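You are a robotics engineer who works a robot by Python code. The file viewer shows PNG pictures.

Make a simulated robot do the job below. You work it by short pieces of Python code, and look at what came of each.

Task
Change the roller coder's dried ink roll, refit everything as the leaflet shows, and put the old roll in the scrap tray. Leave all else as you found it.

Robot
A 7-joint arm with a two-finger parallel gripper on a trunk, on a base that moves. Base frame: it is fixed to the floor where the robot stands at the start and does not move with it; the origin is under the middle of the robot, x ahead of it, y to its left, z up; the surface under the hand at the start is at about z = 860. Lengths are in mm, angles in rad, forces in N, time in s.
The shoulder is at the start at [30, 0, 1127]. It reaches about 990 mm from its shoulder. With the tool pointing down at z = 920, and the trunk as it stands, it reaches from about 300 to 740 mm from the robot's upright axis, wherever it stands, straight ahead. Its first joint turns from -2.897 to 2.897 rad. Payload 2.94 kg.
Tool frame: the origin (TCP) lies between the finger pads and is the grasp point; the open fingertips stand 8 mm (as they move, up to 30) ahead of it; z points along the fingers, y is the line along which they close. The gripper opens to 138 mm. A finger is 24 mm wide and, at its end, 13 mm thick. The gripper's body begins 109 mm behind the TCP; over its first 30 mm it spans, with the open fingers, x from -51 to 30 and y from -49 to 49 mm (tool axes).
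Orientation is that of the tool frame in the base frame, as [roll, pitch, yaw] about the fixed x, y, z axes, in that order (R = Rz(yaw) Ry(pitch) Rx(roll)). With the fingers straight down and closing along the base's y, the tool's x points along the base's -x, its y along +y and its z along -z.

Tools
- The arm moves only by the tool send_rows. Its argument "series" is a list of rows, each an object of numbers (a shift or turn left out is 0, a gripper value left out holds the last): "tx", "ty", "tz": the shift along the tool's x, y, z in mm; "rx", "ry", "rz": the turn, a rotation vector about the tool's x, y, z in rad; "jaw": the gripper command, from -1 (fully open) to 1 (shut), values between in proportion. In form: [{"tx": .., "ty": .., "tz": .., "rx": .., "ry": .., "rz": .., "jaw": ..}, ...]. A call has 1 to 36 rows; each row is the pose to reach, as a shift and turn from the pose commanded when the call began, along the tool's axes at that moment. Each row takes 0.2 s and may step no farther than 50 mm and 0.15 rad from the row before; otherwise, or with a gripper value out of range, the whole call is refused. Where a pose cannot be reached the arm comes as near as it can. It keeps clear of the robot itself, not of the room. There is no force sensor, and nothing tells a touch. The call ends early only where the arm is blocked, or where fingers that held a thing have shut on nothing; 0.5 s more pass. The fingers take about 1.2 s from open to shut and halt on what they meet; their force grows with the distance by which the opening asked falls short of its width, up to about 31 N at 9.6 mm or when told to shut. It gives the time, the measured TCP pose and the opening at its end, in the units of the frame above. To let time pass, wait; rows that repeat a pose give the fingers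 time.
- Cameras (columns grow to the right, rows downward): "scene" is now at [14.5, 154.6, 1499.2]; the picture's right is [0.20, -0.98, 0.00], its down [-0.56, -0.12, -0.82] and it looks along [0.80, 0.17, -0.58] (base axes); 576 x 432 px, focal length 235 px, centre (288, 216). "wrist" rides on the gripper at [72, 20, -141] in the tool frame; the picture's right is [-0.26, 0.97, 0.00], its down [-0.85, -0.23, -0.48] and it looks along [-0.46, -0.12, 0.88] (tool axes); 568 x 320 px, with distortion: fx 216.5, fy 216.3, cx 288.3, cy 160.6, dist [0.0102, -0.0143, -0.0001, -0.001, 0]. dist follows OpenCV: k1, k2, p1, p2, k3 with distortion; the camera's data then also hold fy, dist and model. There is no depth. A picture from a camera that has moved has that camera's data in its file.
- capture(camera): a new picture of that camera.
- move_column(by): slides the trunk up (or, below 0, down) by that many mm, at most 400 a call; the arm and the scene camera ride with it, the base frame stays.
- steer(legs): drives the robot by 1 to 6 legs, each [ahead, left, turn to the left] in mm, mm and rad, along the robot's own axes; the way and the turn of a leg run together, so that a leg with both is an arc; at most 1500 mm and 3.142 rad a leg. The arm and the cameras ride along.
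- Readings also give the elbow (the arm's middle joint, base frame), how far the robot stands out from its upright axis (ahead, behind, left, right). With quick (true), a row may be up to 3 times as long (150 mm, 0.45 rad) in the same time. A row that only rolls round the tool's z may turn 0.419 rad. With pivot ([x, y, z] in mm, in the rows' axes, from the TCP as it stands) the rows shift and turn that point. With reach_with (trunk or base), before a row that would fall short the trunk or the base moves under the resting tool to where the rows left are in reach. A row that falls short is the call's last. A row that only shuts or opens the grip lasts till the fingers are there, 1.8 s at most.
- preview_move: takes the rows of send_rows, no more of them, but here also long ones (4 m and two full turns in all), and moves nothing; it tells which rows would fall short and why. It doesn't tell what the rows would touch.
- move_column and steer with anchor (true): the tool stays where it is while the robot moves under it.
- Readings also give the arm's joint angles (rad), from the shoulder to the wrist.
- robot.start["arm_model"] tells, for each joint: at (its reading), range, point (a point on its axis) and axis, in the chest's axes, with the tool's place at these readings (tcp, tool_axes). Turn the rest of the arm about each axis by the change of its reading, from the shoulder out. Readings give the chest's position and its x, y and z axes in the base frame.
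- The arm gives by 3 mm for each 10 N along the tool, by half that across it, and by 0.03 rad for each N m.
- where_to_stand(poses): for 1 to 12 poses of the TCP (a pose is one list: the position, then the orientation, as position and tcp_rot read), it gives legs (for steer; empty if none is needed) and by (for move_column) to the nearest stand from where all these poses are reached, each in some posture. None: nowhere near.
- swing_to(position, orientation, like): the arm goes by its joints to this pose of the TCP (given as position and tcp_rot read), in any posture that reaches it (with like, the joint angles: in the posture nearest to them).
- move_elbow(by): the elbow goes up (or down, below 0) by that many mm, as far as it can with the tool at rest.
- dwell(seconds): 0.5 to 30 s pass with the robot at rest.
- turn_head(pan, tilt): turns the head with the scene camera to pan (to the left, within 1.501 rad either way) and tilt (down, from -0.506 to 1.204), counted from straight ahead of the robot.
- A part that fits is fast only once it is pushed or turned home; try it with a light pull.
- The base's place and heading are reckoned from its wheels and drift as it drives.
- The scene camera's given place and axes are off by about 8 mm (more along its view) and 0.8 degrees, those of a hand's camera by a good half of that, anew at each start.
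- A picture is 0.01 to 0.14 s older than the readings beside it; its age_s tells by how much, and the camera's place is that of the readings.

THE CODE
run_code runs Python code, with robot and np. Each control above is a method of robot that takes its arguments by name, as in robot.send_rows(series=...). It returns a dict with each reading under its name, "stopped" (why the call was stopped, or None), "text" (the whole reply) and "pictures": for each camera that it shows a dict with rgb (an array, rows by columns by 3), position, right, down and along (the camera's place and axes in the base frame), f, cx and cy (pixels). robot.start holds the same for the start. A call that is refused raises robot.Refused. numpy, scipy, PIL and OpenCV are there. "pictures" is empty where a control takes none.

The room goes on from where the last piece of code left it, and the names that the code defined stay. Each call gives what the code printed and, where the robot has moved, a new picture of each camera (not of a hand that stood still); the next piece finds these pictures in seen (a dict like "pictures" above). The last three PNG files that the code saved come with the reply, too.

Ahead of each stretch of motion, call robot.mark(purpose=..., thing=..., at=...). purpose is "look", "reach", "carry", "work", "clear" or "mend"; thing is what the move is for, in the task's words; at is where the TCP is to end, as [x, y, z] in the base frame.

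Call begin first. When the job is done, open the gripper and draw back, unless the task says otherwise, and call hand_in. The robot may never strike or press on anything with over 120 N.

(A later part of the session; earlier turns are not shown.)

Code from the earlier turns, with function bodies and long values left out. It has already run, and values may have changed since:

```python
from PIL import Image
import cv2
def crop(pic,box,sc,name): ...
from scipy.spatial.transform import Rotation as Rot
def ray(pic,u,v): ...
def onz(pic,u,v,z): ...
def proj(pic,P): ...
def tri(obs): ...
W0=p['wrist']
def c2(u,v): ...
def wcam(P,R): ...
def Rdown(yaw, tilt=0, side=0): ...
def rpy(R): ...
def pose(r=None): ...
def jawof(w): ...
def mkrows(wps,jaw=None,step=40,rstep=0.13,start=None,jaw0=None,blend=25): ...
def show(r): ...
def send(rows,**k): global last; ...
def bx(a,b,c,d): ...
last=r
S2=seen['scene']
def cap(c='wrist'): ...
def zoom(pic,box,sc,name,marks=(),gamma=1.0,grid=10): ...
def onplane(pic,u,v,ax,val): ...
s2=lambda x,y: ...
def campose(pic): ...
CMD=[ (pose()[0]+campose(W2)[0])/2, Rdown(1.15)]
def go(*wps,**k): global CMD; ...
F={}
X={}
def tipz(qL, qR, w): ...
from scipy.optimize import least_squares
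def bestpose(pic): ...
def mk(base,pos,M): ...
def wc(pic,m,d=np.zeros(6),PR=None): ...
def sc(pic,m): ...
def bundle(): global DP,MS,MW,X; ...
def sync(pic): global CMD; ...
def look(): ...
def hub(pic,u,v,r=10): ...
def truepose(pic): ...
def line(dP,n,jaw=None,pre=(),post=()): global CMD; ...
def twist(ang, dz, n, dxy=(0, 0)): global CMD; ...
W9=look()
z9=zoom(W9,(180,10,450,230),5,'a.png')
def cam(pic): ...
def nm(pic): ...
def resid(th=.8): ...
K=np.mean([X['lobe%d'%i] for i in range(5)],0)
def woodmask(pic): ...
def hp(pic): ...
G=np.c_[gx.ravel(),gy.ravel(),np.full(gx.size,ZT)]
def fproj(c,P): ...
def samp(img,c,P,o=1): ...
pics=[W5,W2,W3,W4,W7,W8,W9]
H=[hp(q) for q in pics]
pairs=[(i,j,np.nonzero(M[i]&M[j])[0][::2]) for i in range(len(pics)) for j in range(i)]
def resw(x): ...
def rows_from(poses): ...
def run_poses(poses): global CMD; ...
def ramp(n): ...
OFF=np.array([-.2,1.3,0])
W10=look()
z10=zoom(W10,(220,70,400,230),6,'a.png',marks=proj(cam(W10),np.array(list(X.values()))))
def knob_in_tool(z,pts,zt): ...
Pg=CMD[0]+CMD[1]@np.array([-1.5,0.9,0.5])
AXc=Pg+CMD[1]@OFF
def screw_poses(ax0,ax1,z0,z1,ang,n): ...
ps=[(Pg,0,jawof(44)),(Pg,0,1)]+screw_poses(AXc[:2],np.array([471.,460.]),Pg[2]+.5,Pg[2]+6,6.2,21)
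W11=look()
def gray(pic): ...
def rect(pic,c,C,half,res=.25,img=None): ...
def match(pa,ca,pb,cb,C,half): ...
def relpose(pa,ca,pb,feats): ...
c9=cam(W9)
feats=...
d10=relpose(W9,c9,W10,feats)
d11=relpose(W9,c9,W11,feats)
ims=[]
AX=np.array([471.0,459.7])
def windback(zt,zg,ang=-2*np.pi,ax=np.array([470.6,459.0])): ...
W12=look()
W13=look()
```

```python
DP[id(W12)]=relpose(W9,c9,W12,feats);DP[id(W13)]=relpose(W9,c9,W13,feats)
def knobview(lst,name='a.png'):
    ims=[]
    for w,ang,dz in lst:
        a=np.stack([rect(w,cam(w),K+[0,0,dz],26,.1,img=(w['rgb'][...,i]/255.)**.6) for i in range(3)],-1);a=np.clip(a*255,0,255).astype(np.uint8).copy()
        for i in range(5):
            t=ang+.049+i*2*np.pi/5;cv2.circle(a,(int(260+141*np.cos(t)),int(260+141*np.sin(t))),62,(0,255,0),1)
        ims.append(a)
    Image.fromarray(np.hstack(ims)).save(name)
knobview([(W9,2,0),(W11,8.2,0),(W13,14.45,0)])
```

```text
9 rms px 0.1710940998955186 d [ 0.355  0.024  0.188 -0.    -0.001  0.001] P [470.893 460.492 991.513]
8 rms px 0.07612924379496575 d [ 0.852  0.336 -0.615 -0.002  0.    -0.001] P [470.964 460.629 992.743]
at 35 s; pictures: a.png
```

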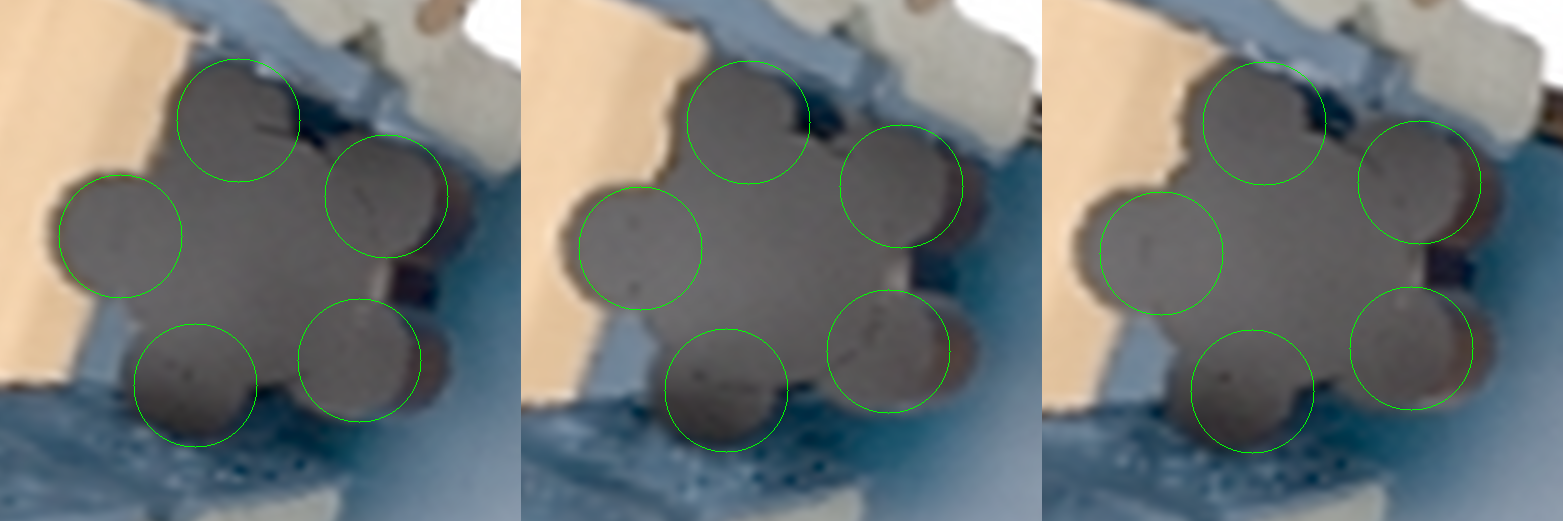

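```python
total=14.45;zg=991.5;WL=[]
for k in range(2):
    robot.mark(purpose='work',thing='star knob',at=[471,461,zg+6])
    run_poses(windback(zg+4,zg))
    wa=look()
    run_poses(screw_poses(np.array([470.6,459.]),np.array([471.2,459.7]),zg+1,zg+6,2*np.pi,21));total+=2*np.pi
    wb=look();WL.append((wa,wb))
    DP[id(wa)]=relpose(W9,c9,wa,feats);DP[id(wb)]=relpose(W9,c9,wb,feats)
    rise=truepose(wb)[0][2]-truepose(wa)[0][2];print('turns',total/2/np.pi,'rise',rise)
    if abs(rise-1.25)>0.8 or last['stopped']: break
    zg+=1.25
zoom(wb,(220,70,400,230),6,'a.png')
```

```text
{'t': 40.5, 'position': [469.4, 459.3, 992.4], 'tcp_rot': [-3.14, 0.004, 0.361], 'opening': 37.0, 'joint angles': [-0.635, 0.637, -0.726, 1.599, 0.464, 1.089, 2.929], 'stopped': None, 'chest position': [-21.5, 201.0, 1127.6], 'robot x, y, heading': [-23.1, 200.8, 0.361]}
  best [470.695 459.719 992.245] vs cmd [ 0.369 -0.568  0.745] [ 0.001  0.003 -0.001]
{'t': 45.2, 'position': [470.8, 459.0, 993.4], 'tcp_rot': [3.14, 0.002, 0.371], 'opening': 37.0, 'joint angles': [0.307, 0.602, 0.62, 1.599, -0.386, 1.068, -2.731], 'stopped': None, 'chest position': [-21.1, 201.2, 1127.3], 'robot x, y, heading': [-23.1, 200.8, 0.361]}
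  best [471.059 459.697 993.338] vs cmd [ 0.132 -1.289 -4.162] [-0.002  0.     0.008]
8 rms px 0.2037934596395934 d [ 0.569  0.908  0.072 -0.001  0.002  0.002] P [471.264 460.627 992.317]
8 rms px 0.08835472538723407 d [ 0.081  0.974  0.259 -0.001  0.002  0.   ] P [471.14  460.671 993.597]
turns 3.299788927677888 rise 1.2802082616450434
{'t': 50.5, 'position': [469.9, 460.5, 992.8], 'tcp_rot': [-3.141, 0.004, 0.361], 'opening': 37.0, 'joint angles': [-0.642, 0.642, -0.737, 1.597, 0.473, 1.093, 2.925], 'stopped': None, 'chest position': [-21.5, 200.9, 1127.5], 'robot x, y, heading': [-23.1, 200.8, 0.361]}
  best [470.954 460.723 993.264] vs cmd [0.627 0.437 0.514] [ 0.001  0.004 -0.002]
{'t': 55.1, 'position': [470.4, 459.3, 1000.5], 'tcp_rot': [3.138, 0.002, 0.366], 'opening': 37.0, 'joint angles': [0.316, 0.602, 0.635, 1.587, -0.394, 1.087, -2.724], 'stopped': None, 'chest position': [-21.5, 201.0, 1127.5], 'robot x, y, heading': [-23.1, 200.8, 0.361]}
  best [ 471.412  459.986 1000.085] vs cmd [ 0.485 -1.001  1.335] [-0.004 -0.     0.004]
8 rms px 0.18321964783657127 d [ 0.446 -0.011 -0.523 -0.001  0.002  0.001] P [471.4   460.712 992.741]
8 rms px 0.07489871380327304 d [ 0.442  1.165 -0.688 -0.001  0.002  0.001] P [471.854 461.151 999.397]
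turns 4.299788927677888 rise 6.656137069571514
at 55 s; pictures: scene, wrist, a.png
```

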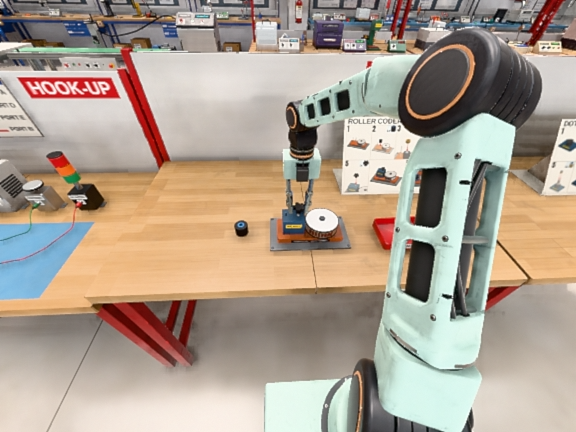

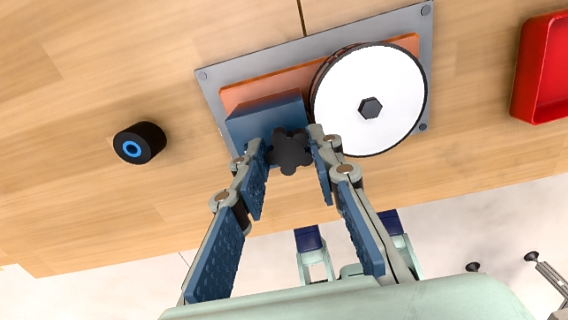

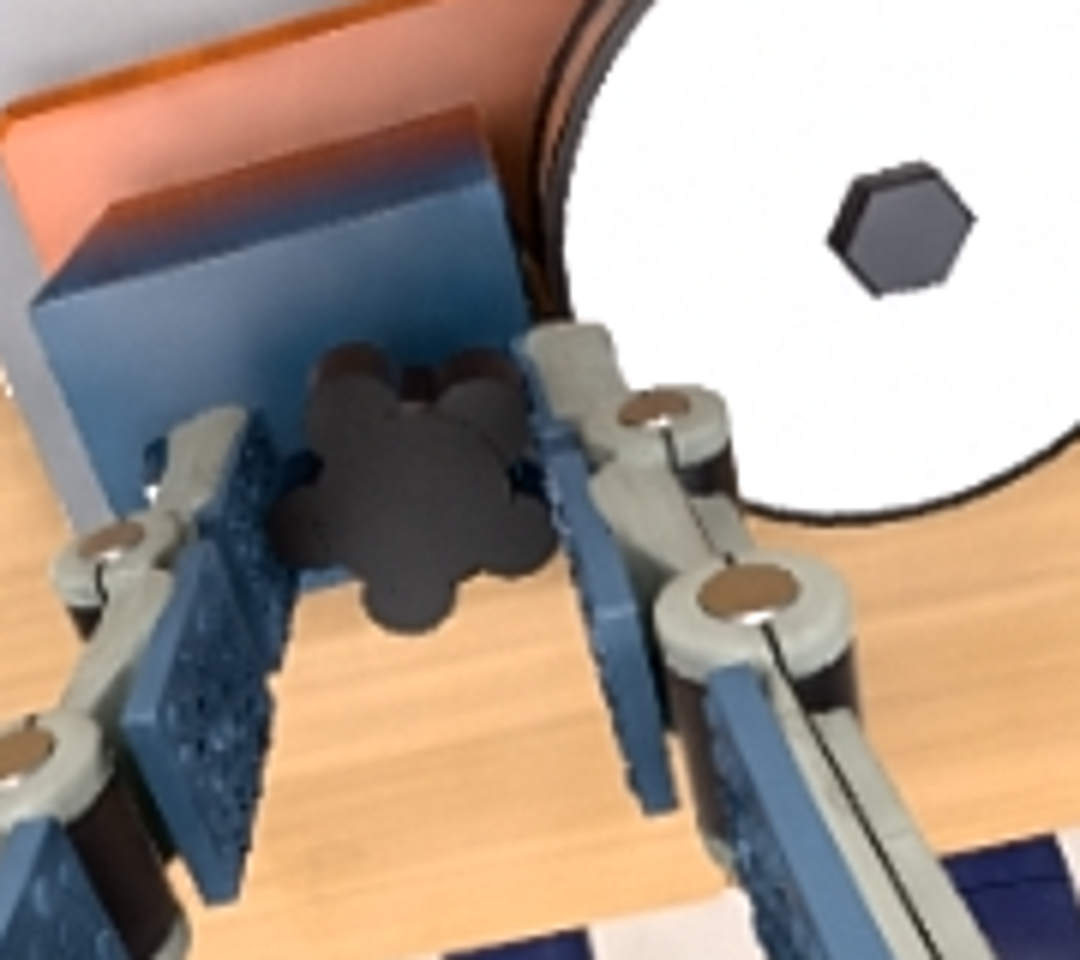

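```python
W14=wb;KNOBCMD=[CMD[0].copy(),CMD[1].copy()]
for zt in np.arange(856,867,1.):
    Q=G.copy();Q[:,2]=zt;I=[samp(H[i][0],cam(q),Q) for i,q in enumerate(pics)]
    print(zt,round(np.std(np.concatenate([I[i][k]-I[j][k] for i,j,k in pairs])),4),end='; ')
YC=0.365;Av=np.array([np.cos(YC),np.sin(YC),0]);Lv=np.array([-np.sin(YC),np.cos(YC),0]);O=np.array([471.8,459.7,0])
def AL(a,l,z): return O+a*Av+l*Lv+[0,0,z]
def toAL(P): d=np.array(P)-O;return np.array([d@Av,d@Lv,d[2]])
print()
for k in X: print(k,toAL(X[k]).round(1))
print('seam/edge',toAL(onz(c9,*z9(745,1075),861)))
pk=[AL(-130,-5,861),AL(-130,65,861),AL(-125,145,861)]
zoom(S2,(200,180,400,320),5,'a.png',marks=proj(cam(S2),np.array(pk)))
```

```text
856.0 0.4252; 857.0 0.3991; 858.0 0.3787; 859.0 0.3655; 860.0 0.361; 861.0 0.3657; 862.0 0.3791; 863.0 0.4001; 864.0 0.4274; 865.0 0.4594; 866.0 0.4941; 
lobe0 [-13.7  -4.7 976.6]
lobe1 [ -8.2  11.3 976.6]
lobe2 [  8.5  11.4 976.5]
lobe3 [ 13.6  -4.1 976.5]
lobe4 [ -0.2 -14.2 976.6]
pin [  0.   39.7 963.5]
cBR [ 28.5 -20.  951.3]
cBL [ 28.5  51.7 951.3]
cFL [-28.8  51.3 951.3]
pBL [ 73.9  93.  866.8]
hole [ -0.1  39.8 951.3]
pBR [  73.8 -173.8  866.7]
leafin [ 207.9 -211.8  869.4]
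newroll [ 12.4 192.6 899.1]
pFL [-73.7  93.6 866.8]
nut [ -0.2 -81.  934.7]
sBR [  65.8 -166.   868.6]
sFL [-65.9  85.6 867.8]
sBL [ 66.2  86.1 866.8]
seam/edge [-201.63   -38.629  861.   ]
at 55 s; pictures: a.png
```

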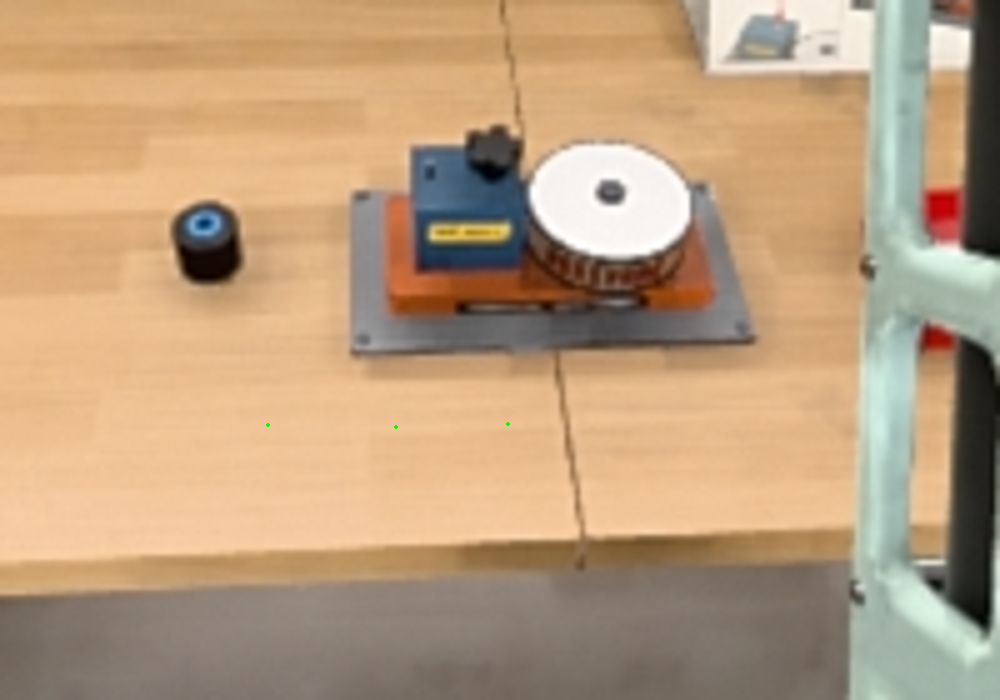

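```python
PK=AL(-118,0,895.3)
robot.mark(purpose='carry',thing='star knob',at=PK.tolist())
def path(wps,slow0=None,slow1=None,jaw=None,jaw0=None,post=(),step=35,blend=20,pre=()):
    # slow0=(dz,n): straight slow start ; slow1=(dz,n): straight slow end onto last waypoint
    global CMD
    Ps,Rs=CMD;seq=[(Ps,Rs,j) for j in pre];P=Ps
    if slow0:
        seq+=[(Ps+[0,0,slow0[0]*t],Rs,None) for t in (np.arange(1,slow0[1]+1)/slow0[1])**1.3];P=seq[-1][0]
    w=[(np.array(a[0],float),a[1] if len(a)>1 else None) for a in wps];Pe=w[-1][0].copy()
    if slow1: w[-1]=(Pe+[0,0,slow1[0]],w[-1][1])
    for row in mkrows(w,start=(P,Rs),jaw=jaw,jaw0=jaw0,step=step,blend=blend,rstep=.145):
        seq.append((P+Rs@[row['tx'],row['ty'],row['tz']],Rs@Rot.from_rotvec([row['rx'],row['ry'],row['rz']]).as_matrix(),row.get('jaw')))
    Re=seq[-1][1]
    if slow1: seq+=[(Pe+[0,0,slow1[0]*t],Re,None) for t in (np.arange(slow1[1]-1,-1,-1)/slow1[1])**1.4]
    seq+=[(Pe,Re,j) for j in post]
    rows=[]
    for Q,R,j in seq:
        row=dict(zip(['tx','ty','tz','rx','ry','rz'],map(float,np.r_[Rs.T@(Q-Ps),Rot.from_matrix(Rs.T@R).as_rotvec()])))
        if j is not None: row['jaw']=float(j)
        rows.append(row)
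    print(len(rows),'rows');r=send(rows);CMD=[Pe,Re]
    if r['stopped']: print(r['text'])
    return r
path([(AL(-15,0,1030),),(AL(-90,0,1015),),(AL(-118,0,950),),(PK,)],slow0=(20,3),slow1=(12,3))
W15=look()
zoom(W15,(220,70,400,230),6,'a.png')
S=cap('scene');zoom(S,(260,210,340,290),10,'b.png')
```

```text
13 rows
{'t': 57.9, 'position': [360.7, 418.1, 896.2], 'tcp_rot': [3.138, 0.003, 0.362], 'opening': 37.0, 'joint angles': [0.333, 0.513, 0.59, 2.098, -0.461, 0.665, -2.574], 'stopped': None, 'chest position': [-21.4, 201.0, 1127.5], 'robot x, y, heading': [-23.1, 200.8, 0.361]}
  best [361.496 417.938 896.822] vs cmd [-0.077  0.358  1.522] [-0.004  0.002  0.001]
at 58 s; pictures: scene, wrist, a.png, b.png
```

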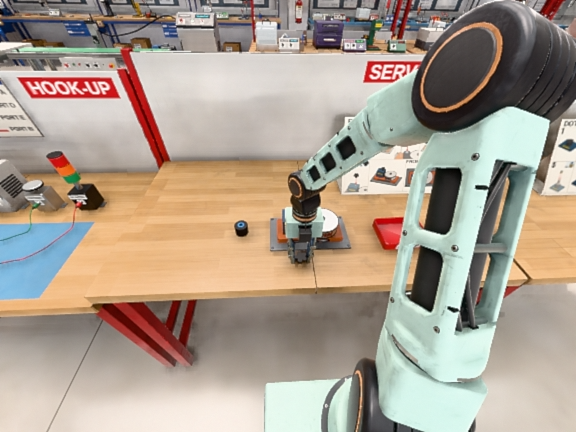

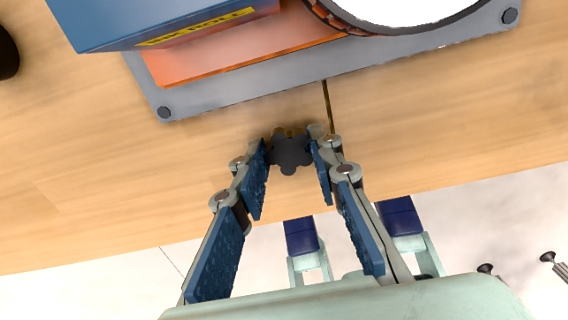

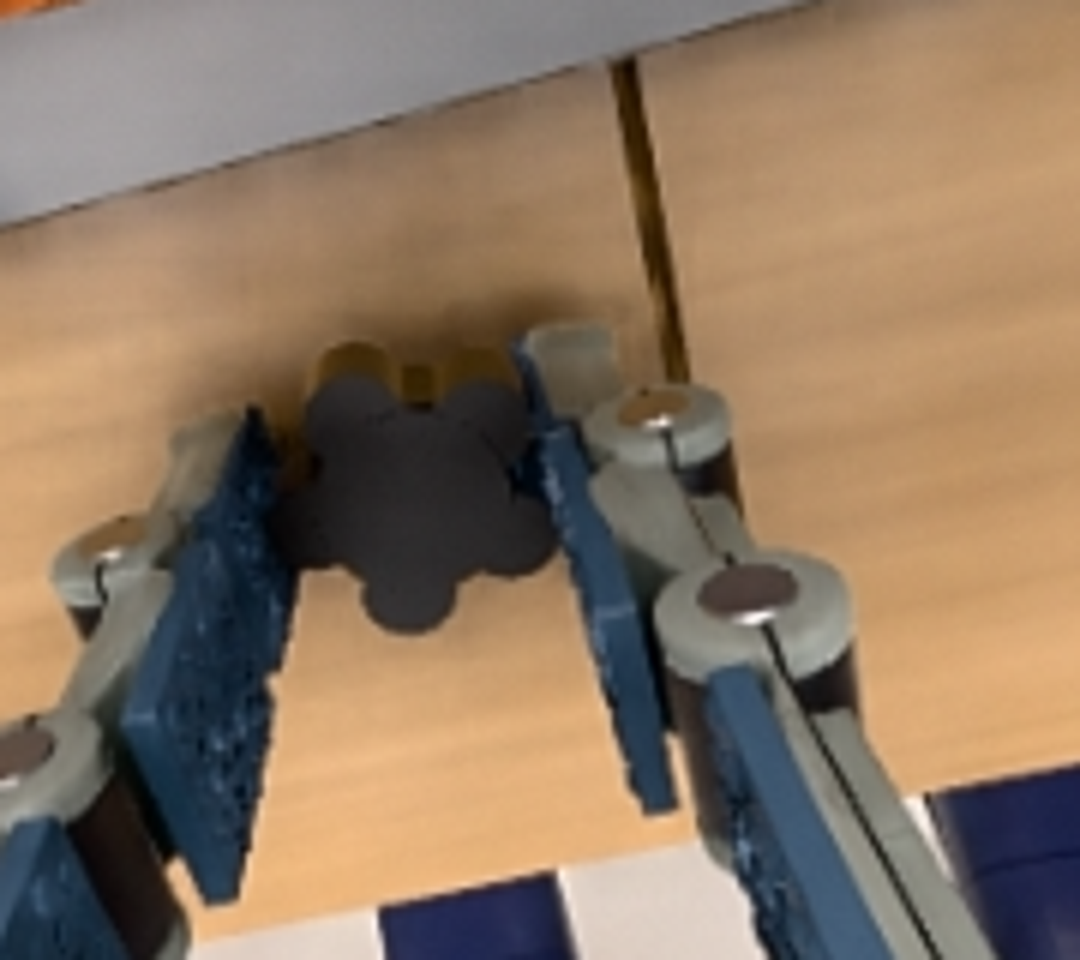

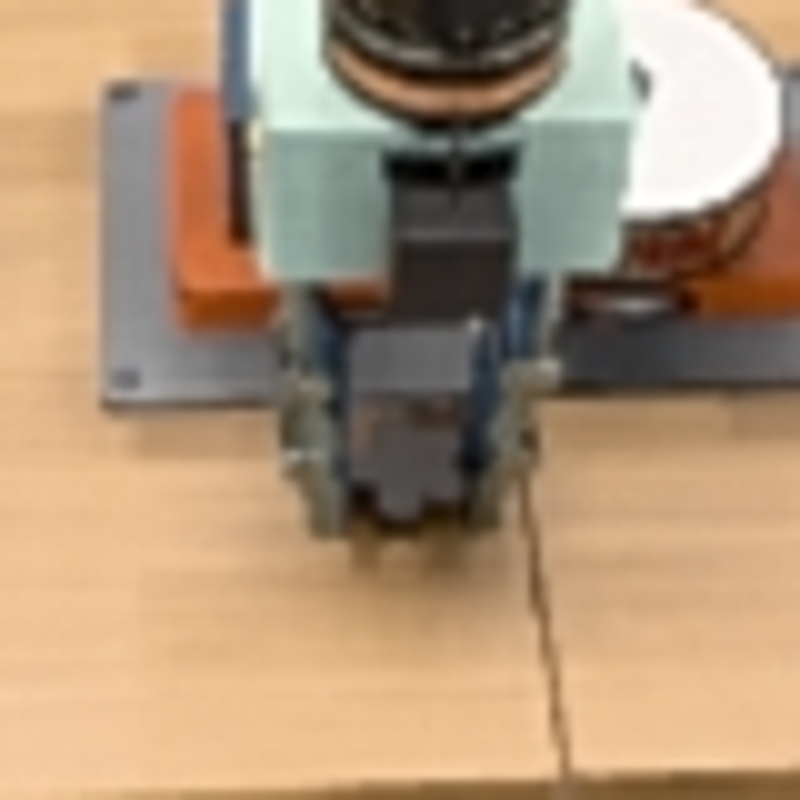

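```python
PKNOB=[CMD[0].copy(),CMD[1].copy()]
RW=Rdown(YC+np.pi/2)
PC=AL(0,17,949)+[-.4,.5,0]
robot.mark(purpose='clear',thing='star knob',at=PK.tolist())
send([{'jaw':jawof(40)},{'jaw':jawof(54)}])
W16=look()
robot.mark(purpose='reach',thing='cover',at=PC.tolist())
path([(AL(-105,0,985),Rdown(3.1)),(AL(-50,8,1015),Rdown(2.4)),(AL(0,17,1005),RW),(PC,RW)],slow0=(26,2),slow1=(10,2),jaw=jawof(76),jaw0=jawof(54),blend=15)
W17=look()
z17=zoom(W17,(200,70,400,250),6,'a.png',marks=proj(cam(W17),np.array([X[k] for k in('cBR','cBL','cFL','pin','hole')])))
z16=zoom(W16,(220,70,400,230),5,'b.png')
```

```text
{'t': 58.8, 'position': [360.7, 418.1, 896.2], 'tcp_rot': [3.138, 0.003, 0.362], 'opening': 54.2, 'joint angles': [0.333, 0.513, 0.59, 2.098, -0.463, 0.663, -2.573], 'stopped': None, 'chest position': [-21.5, 200.9, 1127.5], 'robot x, y, heading': [-23.1, 200.8, 0.361]}
  best [361.479 417.951 896.804] vs cmd [-0.094  0.371  1.504] [-0.004  0.002  0.001]
18 rows
{'t': 62.7, 'position': [466.8, 475.3, 949.7], 'tcp_rot': [3.142, 0.001, -1.206], 'opening': 75.9, 'joint angles': [0.073, 0.616, 0.323, 1.625, -0.227, 0.941, -1.244], 'stopped': None, 'chest position': [-21.4, 201.0, 1127.5], 'robot x, y, heading': [-23.1, 200.8, 0.361]}
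  best [466.655 475.983 949.449] vs cmd [ 1.323 -0.097  0.449] [0.    0.001 0.   ]
at 63 s; pictures: scene, wrist, a.png, b.png
```

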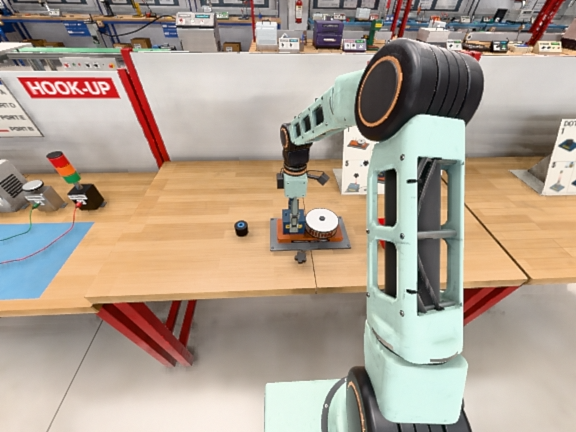

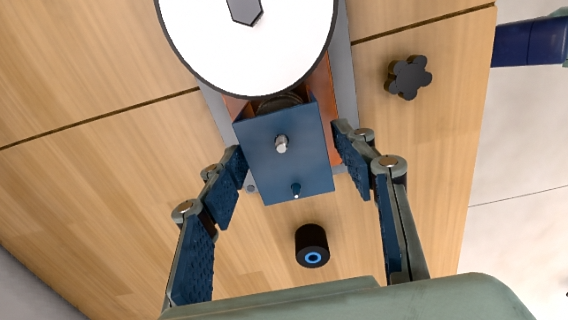

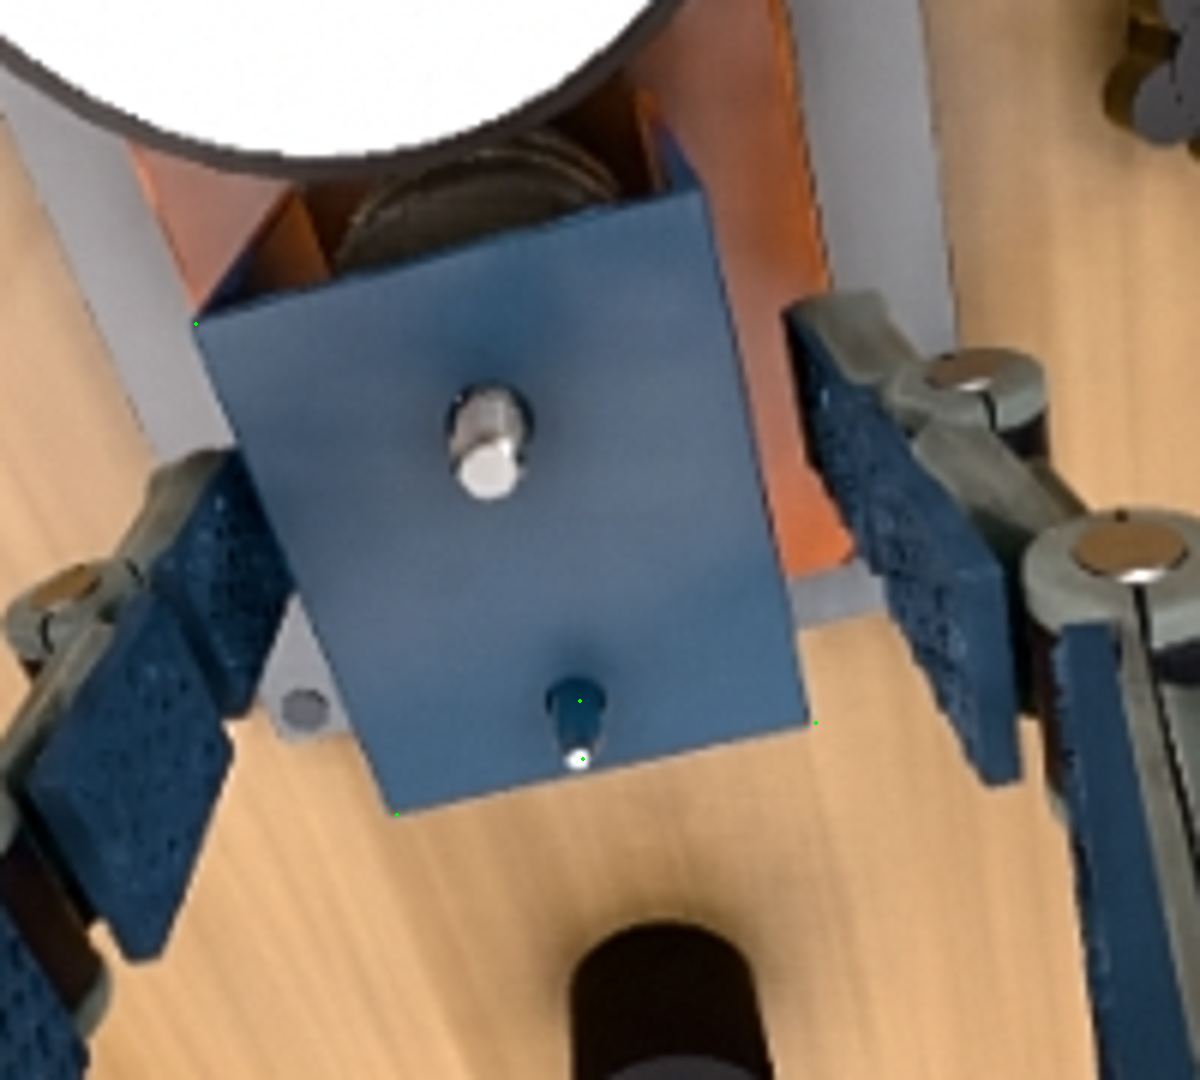

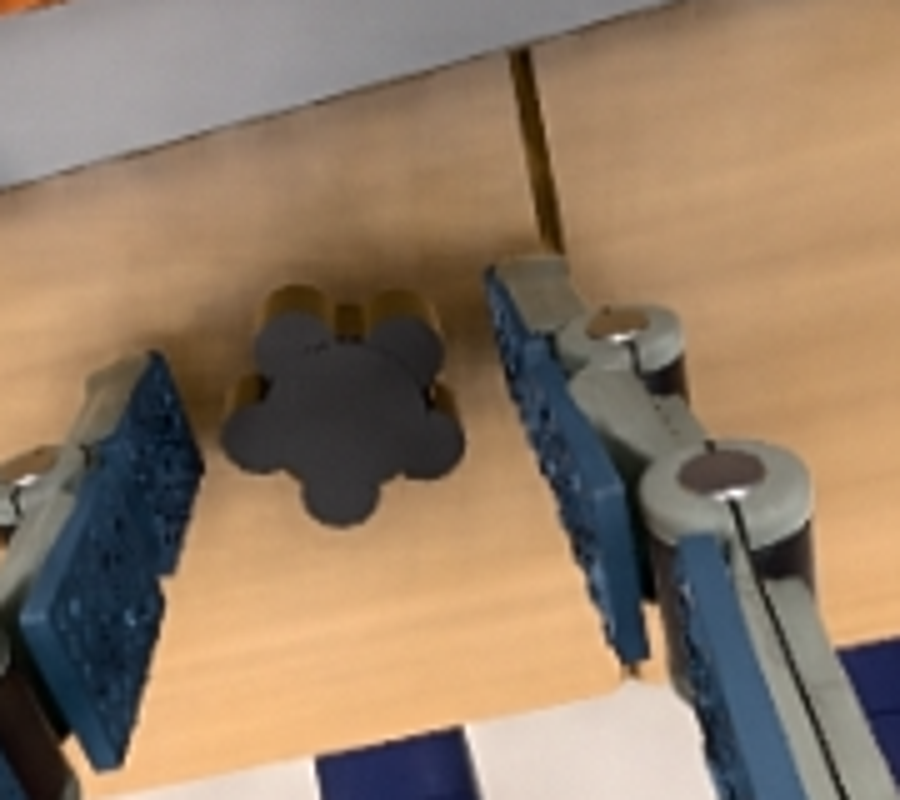

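```python
F['cBR'].append((W17,*z17(193,321)));F['cBL'].append((W17,*z17(394,816)));F['cFL'].append((W17,*z17(812,722)));F['pin'].append((W17,*z17(578,759)));F['sBL'].append((W17,*z17(305,709)));F['newroll'].append((W17,*hub(W17,312,257,12)))
keep={k:v for k,v in DP.items()}
bundle();resid()
for k,v in keep.items(): DP.setdefault(k,v)
TC=wc(W0,MW,PR=(np.zeros(3),np.eye(3)))
P,R=truepose(W17);print(P,P-CMD[0]);zt=P[2]-X['cBR'][2]
cc=np.array([onz(TC,*z17(*q),zt) for q in [(193,321),(394,816),(812,722),(702,188),(490,420),(577,701)]]);print(cc,cc[:4].mean(0))
def onvert(c,u,v,P):
    o,d=ray(c,u,v);t=((np.array(P)[:2]-o[:2])@d[:2])/(d[:2]@d[:2]);return o+t*d
hs=onz(cam(W17),*z17(490,420),X['cBR'][2]);print('spindle hole',hs,'tip',onvert(cam(W17),*z17(488,470),hs))
print('cover bottom',onvert(cam(W10),*z10(125,181),X['cBL']),onvert(cam(W10),*z10(510,120),X['cBR']),onvert(cam(W17),*z17(290,187),X['cBR']))
```

```text
cost 36.28603582879715 133 MW [ 0.429 -0.392  1.767 -0.005  0.001 -0.003] [0.436 0.453 1.067 0.002 0.002 0.003] MS [ 1.459  0.44  -0.004 -0.012 -0.003  0.004] tip 7.126592761460178
lobe0 [460.7 450.4 976.8] [0.3 0.4 1.4]
lobe1 [460.2 467.3 976.7] [0.3 0.4 1.4]
lobe2 [475.7 473.3 976.7] [0.3 0.4 1.4]
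lobe3 [486.  460.7 976.6] [0.3 0.4 1.4]
lobe4 [476.7 446.3 976.7] [0.3 0.4 1.4]
pin [457.7 496.8 963.5] [0.3 0.5 1.3]
cBR [505.6 451.1 951.2] [0.3 0.3 1.3]
cBL [480.  518.1 951.2] [0.3 0.5 1.3]
cFL [426.6 497.3 951.2] [0.4 0.5 1.3]
pBL [507.7 572.9 866.7] [0.5 0.8 1.8]
hole [457.6 496.9 951.2] [0.4 0.5 1.3]
pBR [602.9 323.6 866.7] [0.8 0.8 1.8]
leafin [742.6 335.8 868.3] [3.  1.4 3.5]
newroll [415.2 644.2 898.8] [0.7 1.2 1.7]
pFL [369.5 520.7 866.7] [0.7 0.7 1.7]
nut [500.6 384.  934.6] [0.4 0.5 1.5]
sBR [592.6 328.1 868.5] [0.8 0.9 2. ]
sFL [379.8 515.9 868. ] [0.8 0.9 2.2]
sBL [503.2 563.6 866.8] [0.5 1.  2.1]
[466.256 475.972 949.506] [ 0.924 -0.108  0.506]
[[ 37.388 -27.748  -1.668]
 [-34.745 -27.884  -1.668]
 [-34.065  29.322  -1.668]
 [ 37.115  29.133  -1.668]
 [ 17.636   0.504  -1.668]
 [-22.862   0.627  -1.668]] [ 1.423  0.706 -1.668]
spindle hole [472.098 459.316 951.175] tip [471.988 459.313 964.644]
cover bottom [479.691 517.626 886.545] [505.916 450.697 888.038] [505.23  451.363 886.09 ]
at 63 s; pictures: none, as the robot has not moved
```

```python
Pg=CMD[0]+CMD[1]@np.array([0,.6,0])
run_poses([(Pg,0,jawof(63)),(Pg,0,1)])
W18=look();PCOV0=[CMD[0].copy(),CMD[1].copy()]
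PCP=CMD[0]+Av*-118+Lv*125+[0,0,-27.8]
robot.mark(purpose='carry',thing='cover',at=PCP.tolist())
path([(CMD[0]+[0,0,92],)],slow0=(18,3),step=30)
W19=look()
z18=zoom(W18,(200,70,400,250),5,'a.png');z19=zoom(W19,(200,70,400,250),5,'b.png')
S=cap('scene');zoom(S,(260,170,350,270),9,'c.png')
```

```text
{'t': 64.3, 'position': [465.8, 477.0, 949.0], 'tcp_rot': [3.142, 0.001, -1.206], 'opening': 58.3, 'joint angles': [0.073, 0.614, 0.323, 1.628, -0.227, 0.937, -1.244], 'stopped': None, 'chest position': [-21.5, 200.9, 1127.5], 'robot x, y, heading': [-23.1, 200.8, 0.361]}
  best [466.359 476.072 949.793] vs cmd [1.587 0.206 0.793] [ 0.001  0.001 -0.001]
7 rows
{'t': 66.1, 'position': [464.6, 475.6, 1042.7], 'tcp_rot': [3.142, 0.001, -1.206], 'opening': 58.3, 'joint angles': [0.093, 0.501, 0.353, 1.524, -0.182, 1.15, -1.278], 'stopped': None, 'chest position': [-21.4, 201.0, 1127.5], 'robot x, y, heading': [-23.1, 200.8, 0.361]}
  best [ 464.869  475.464 1042.636] vs cmd [ 0.098 -0.402  1.636] [ 0.     0.001 -0.001]
at 66 s; pictures: scene, wrist, a.png, b.png, c.png
```

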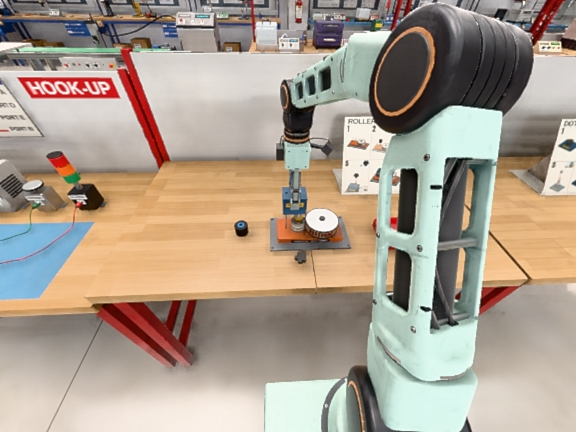

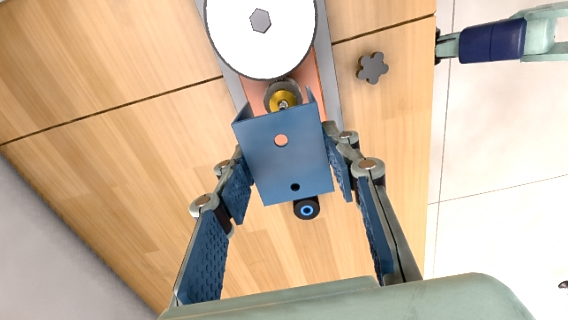

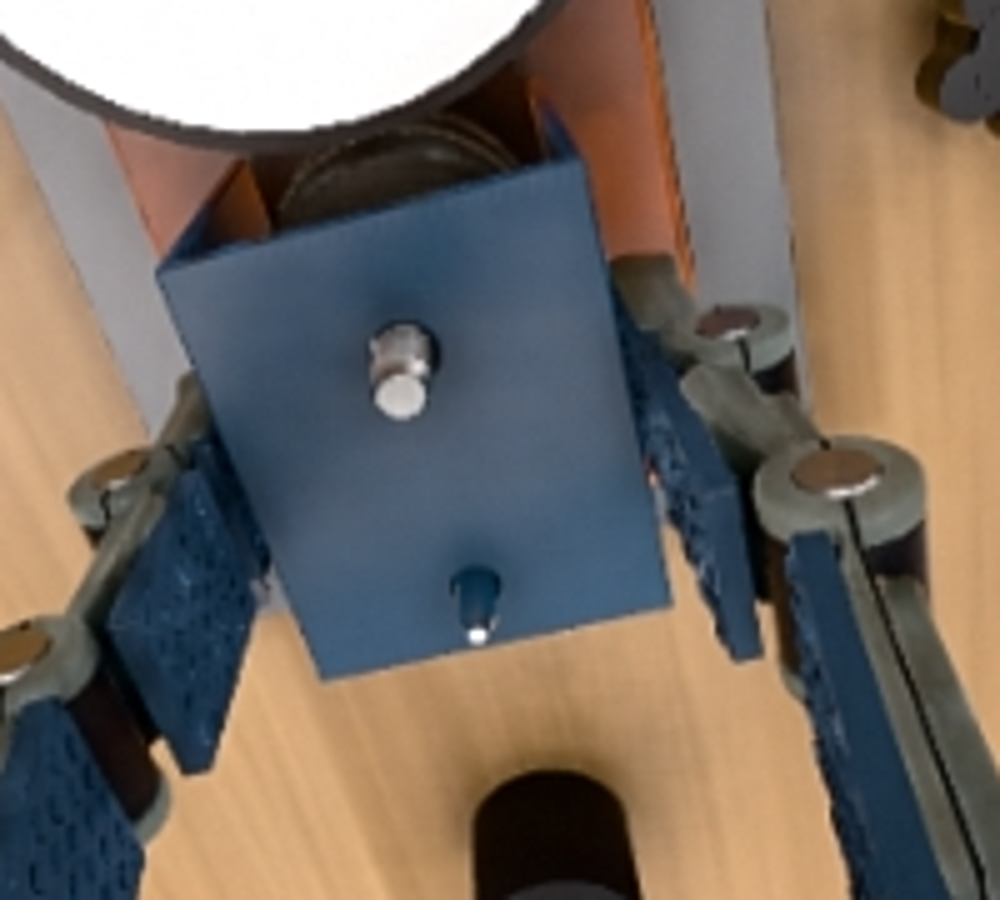

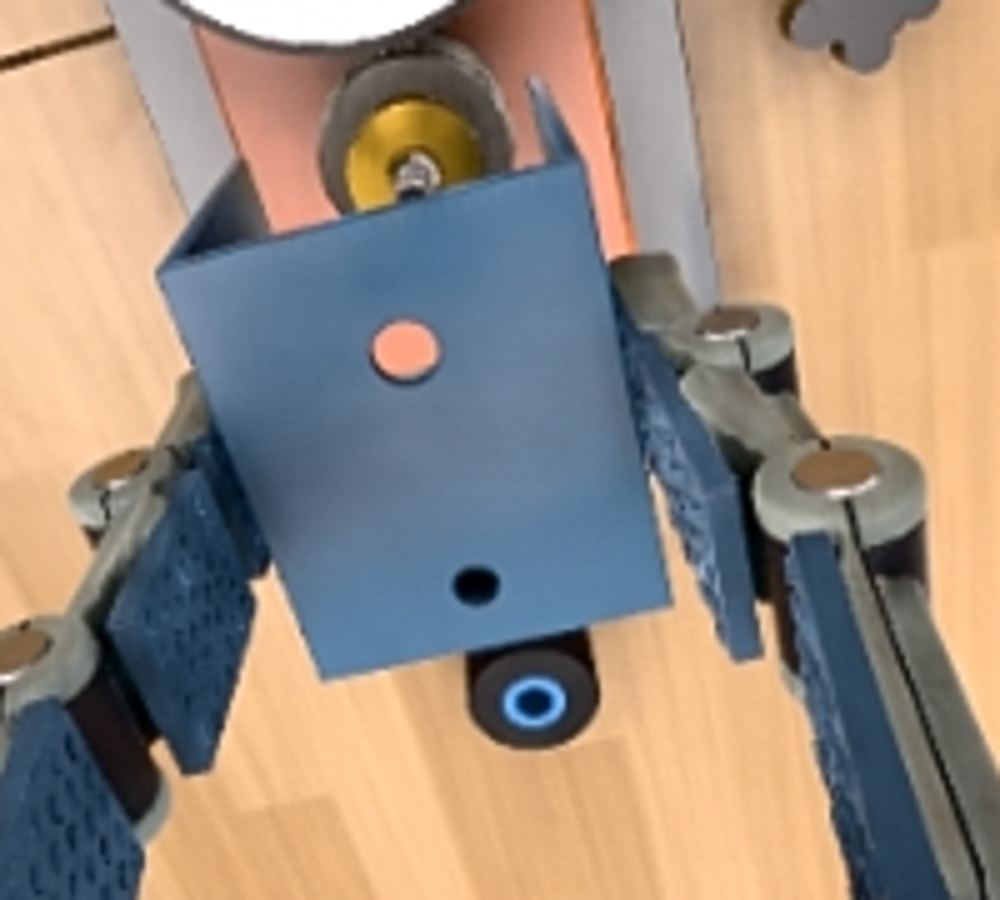

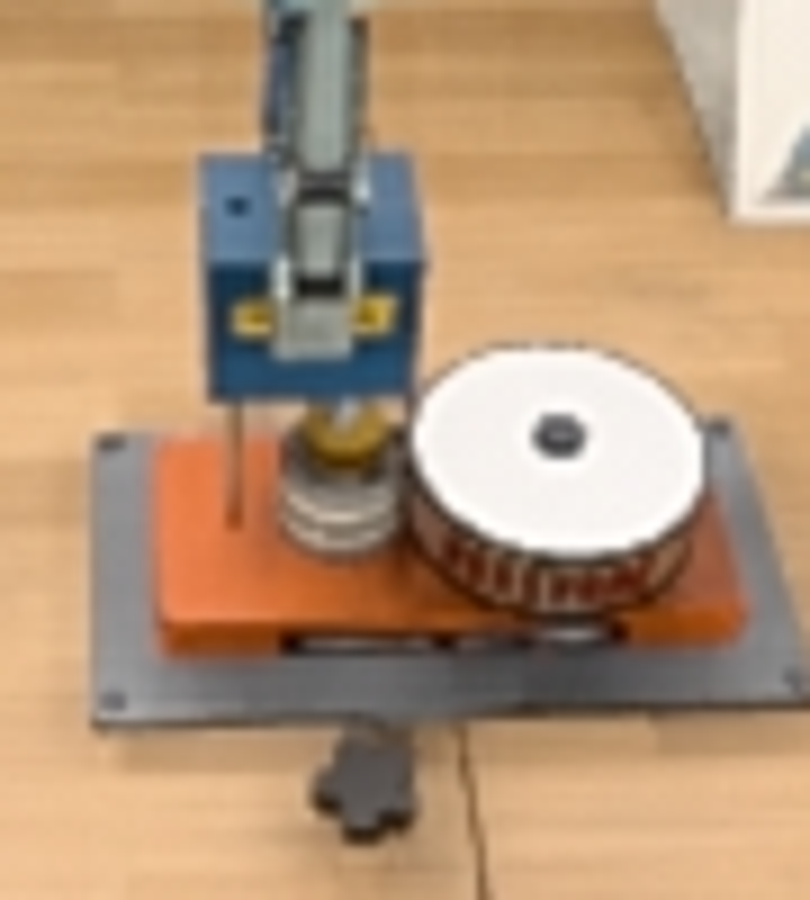

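```python
S4=S
path([(AL(-55,70,1040),),(np.r_[PCP[:2],975],),(PCP,)],slow1=(12,3))
W20=look()
zoom(W20,(200,70,400,250),5,'a.png')
S5=cap('scene');zs5=zoom(S5,(270,195,330,255),14,'b.png')
```

```text
11 rows
{'t': 68.6, 'position': [310.7, 550.3, 922.5], 'tcp_rot': [3.14, -0.001, -1.206], 'opening': 58.3, 'joint angles': [-0.173, 0.503, 0.375, 1.934, -0.258, 0.757, -0.878], 'stopped': None, 'chest position': [-21.4, 201.0, 1127.5], 'robot x, y, heading': [-23.1, 200.8, 0.361]}
  best [311.105 549.856 922.914] vs cmd [ 1.179 -0.655  1.714] [-0.003  0.003  0.   ]
at 69 s; pictures: scene, wrist, a.png, b.png
```

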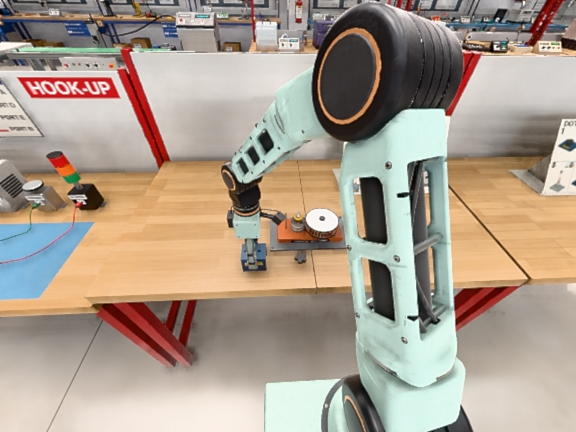

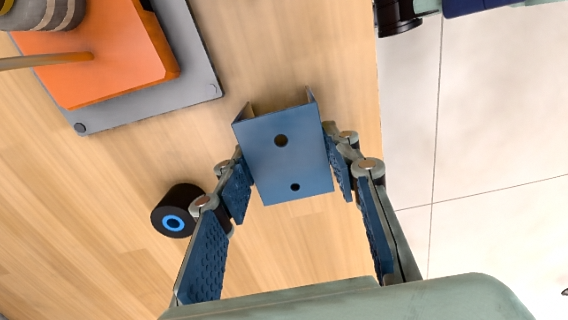

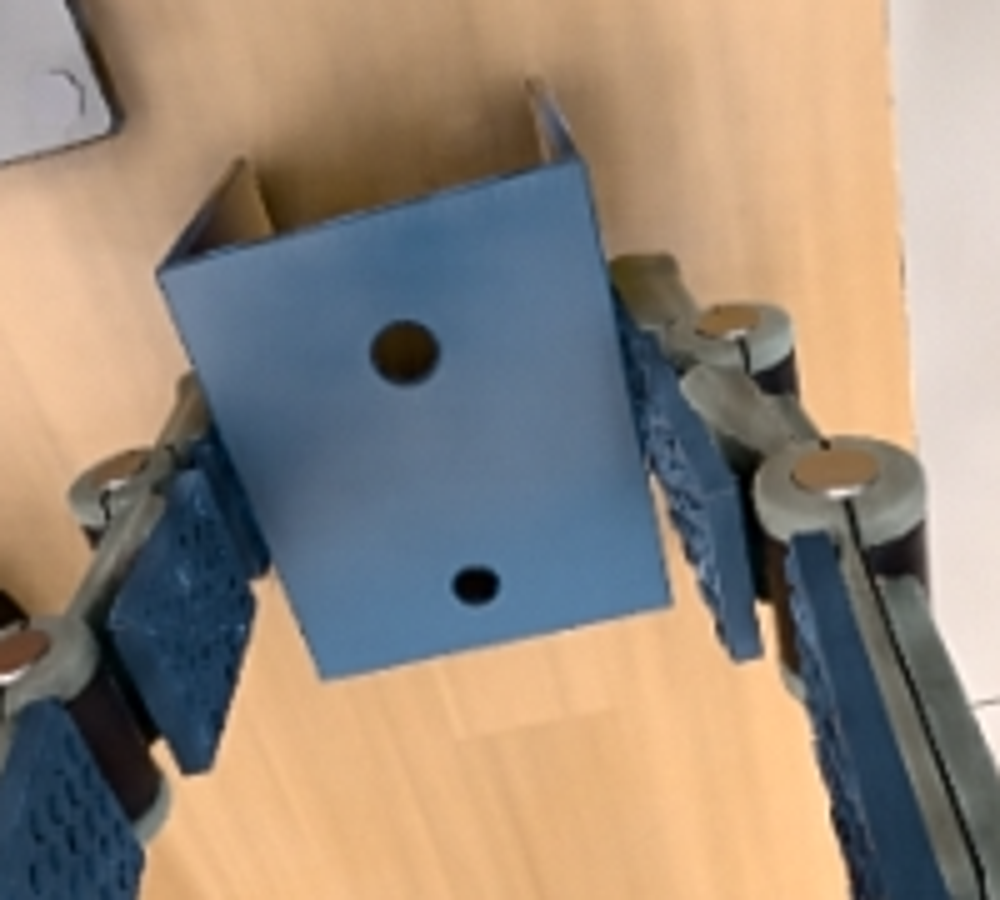

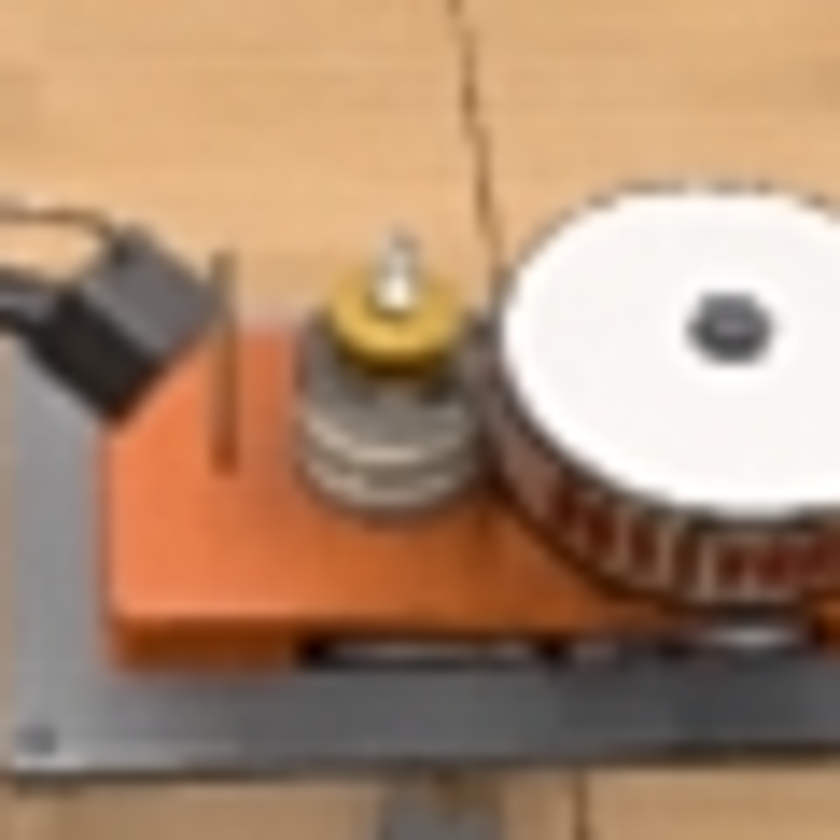

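```python
PCOV=[CMD[0].copy(),CMD[1].copy()]
SP=np.array([471.95,459.5,0])
def circ(C,r,z,n=40):
    t=np.linspace(0,2*np.pi,n,endpoint=False);return np.c_[C[0]+r*np.cos(t),C[1]+r*np.sin(t),np.full(n,z)]
model=np.vstack([circ(SP,22,887),circ(SP,22,925),circ(SP,15,927),circ(SP,15,938),circ(X['pin'],3,887,10),circ(X['newroll'],22,898),circ(X['newroll'],22,860),X['pFL'],X['pBL'],X['newroll']])
z20=zoom(W20,(0,0,120,80),11,'a.png',marks=proj(cam(W20),model),gamma=.7)
z19b=zoom(W19,(250,65,320,120),16,'b.png',marks=proj(cam(W19),model))
z20b=zoom(W20,(140,170,220,250),12,'c.png',marks=proj(cam(W20),model),gamma=.5)
```

```text
at 69 s; pictures: a.png, b.png, c.png
```

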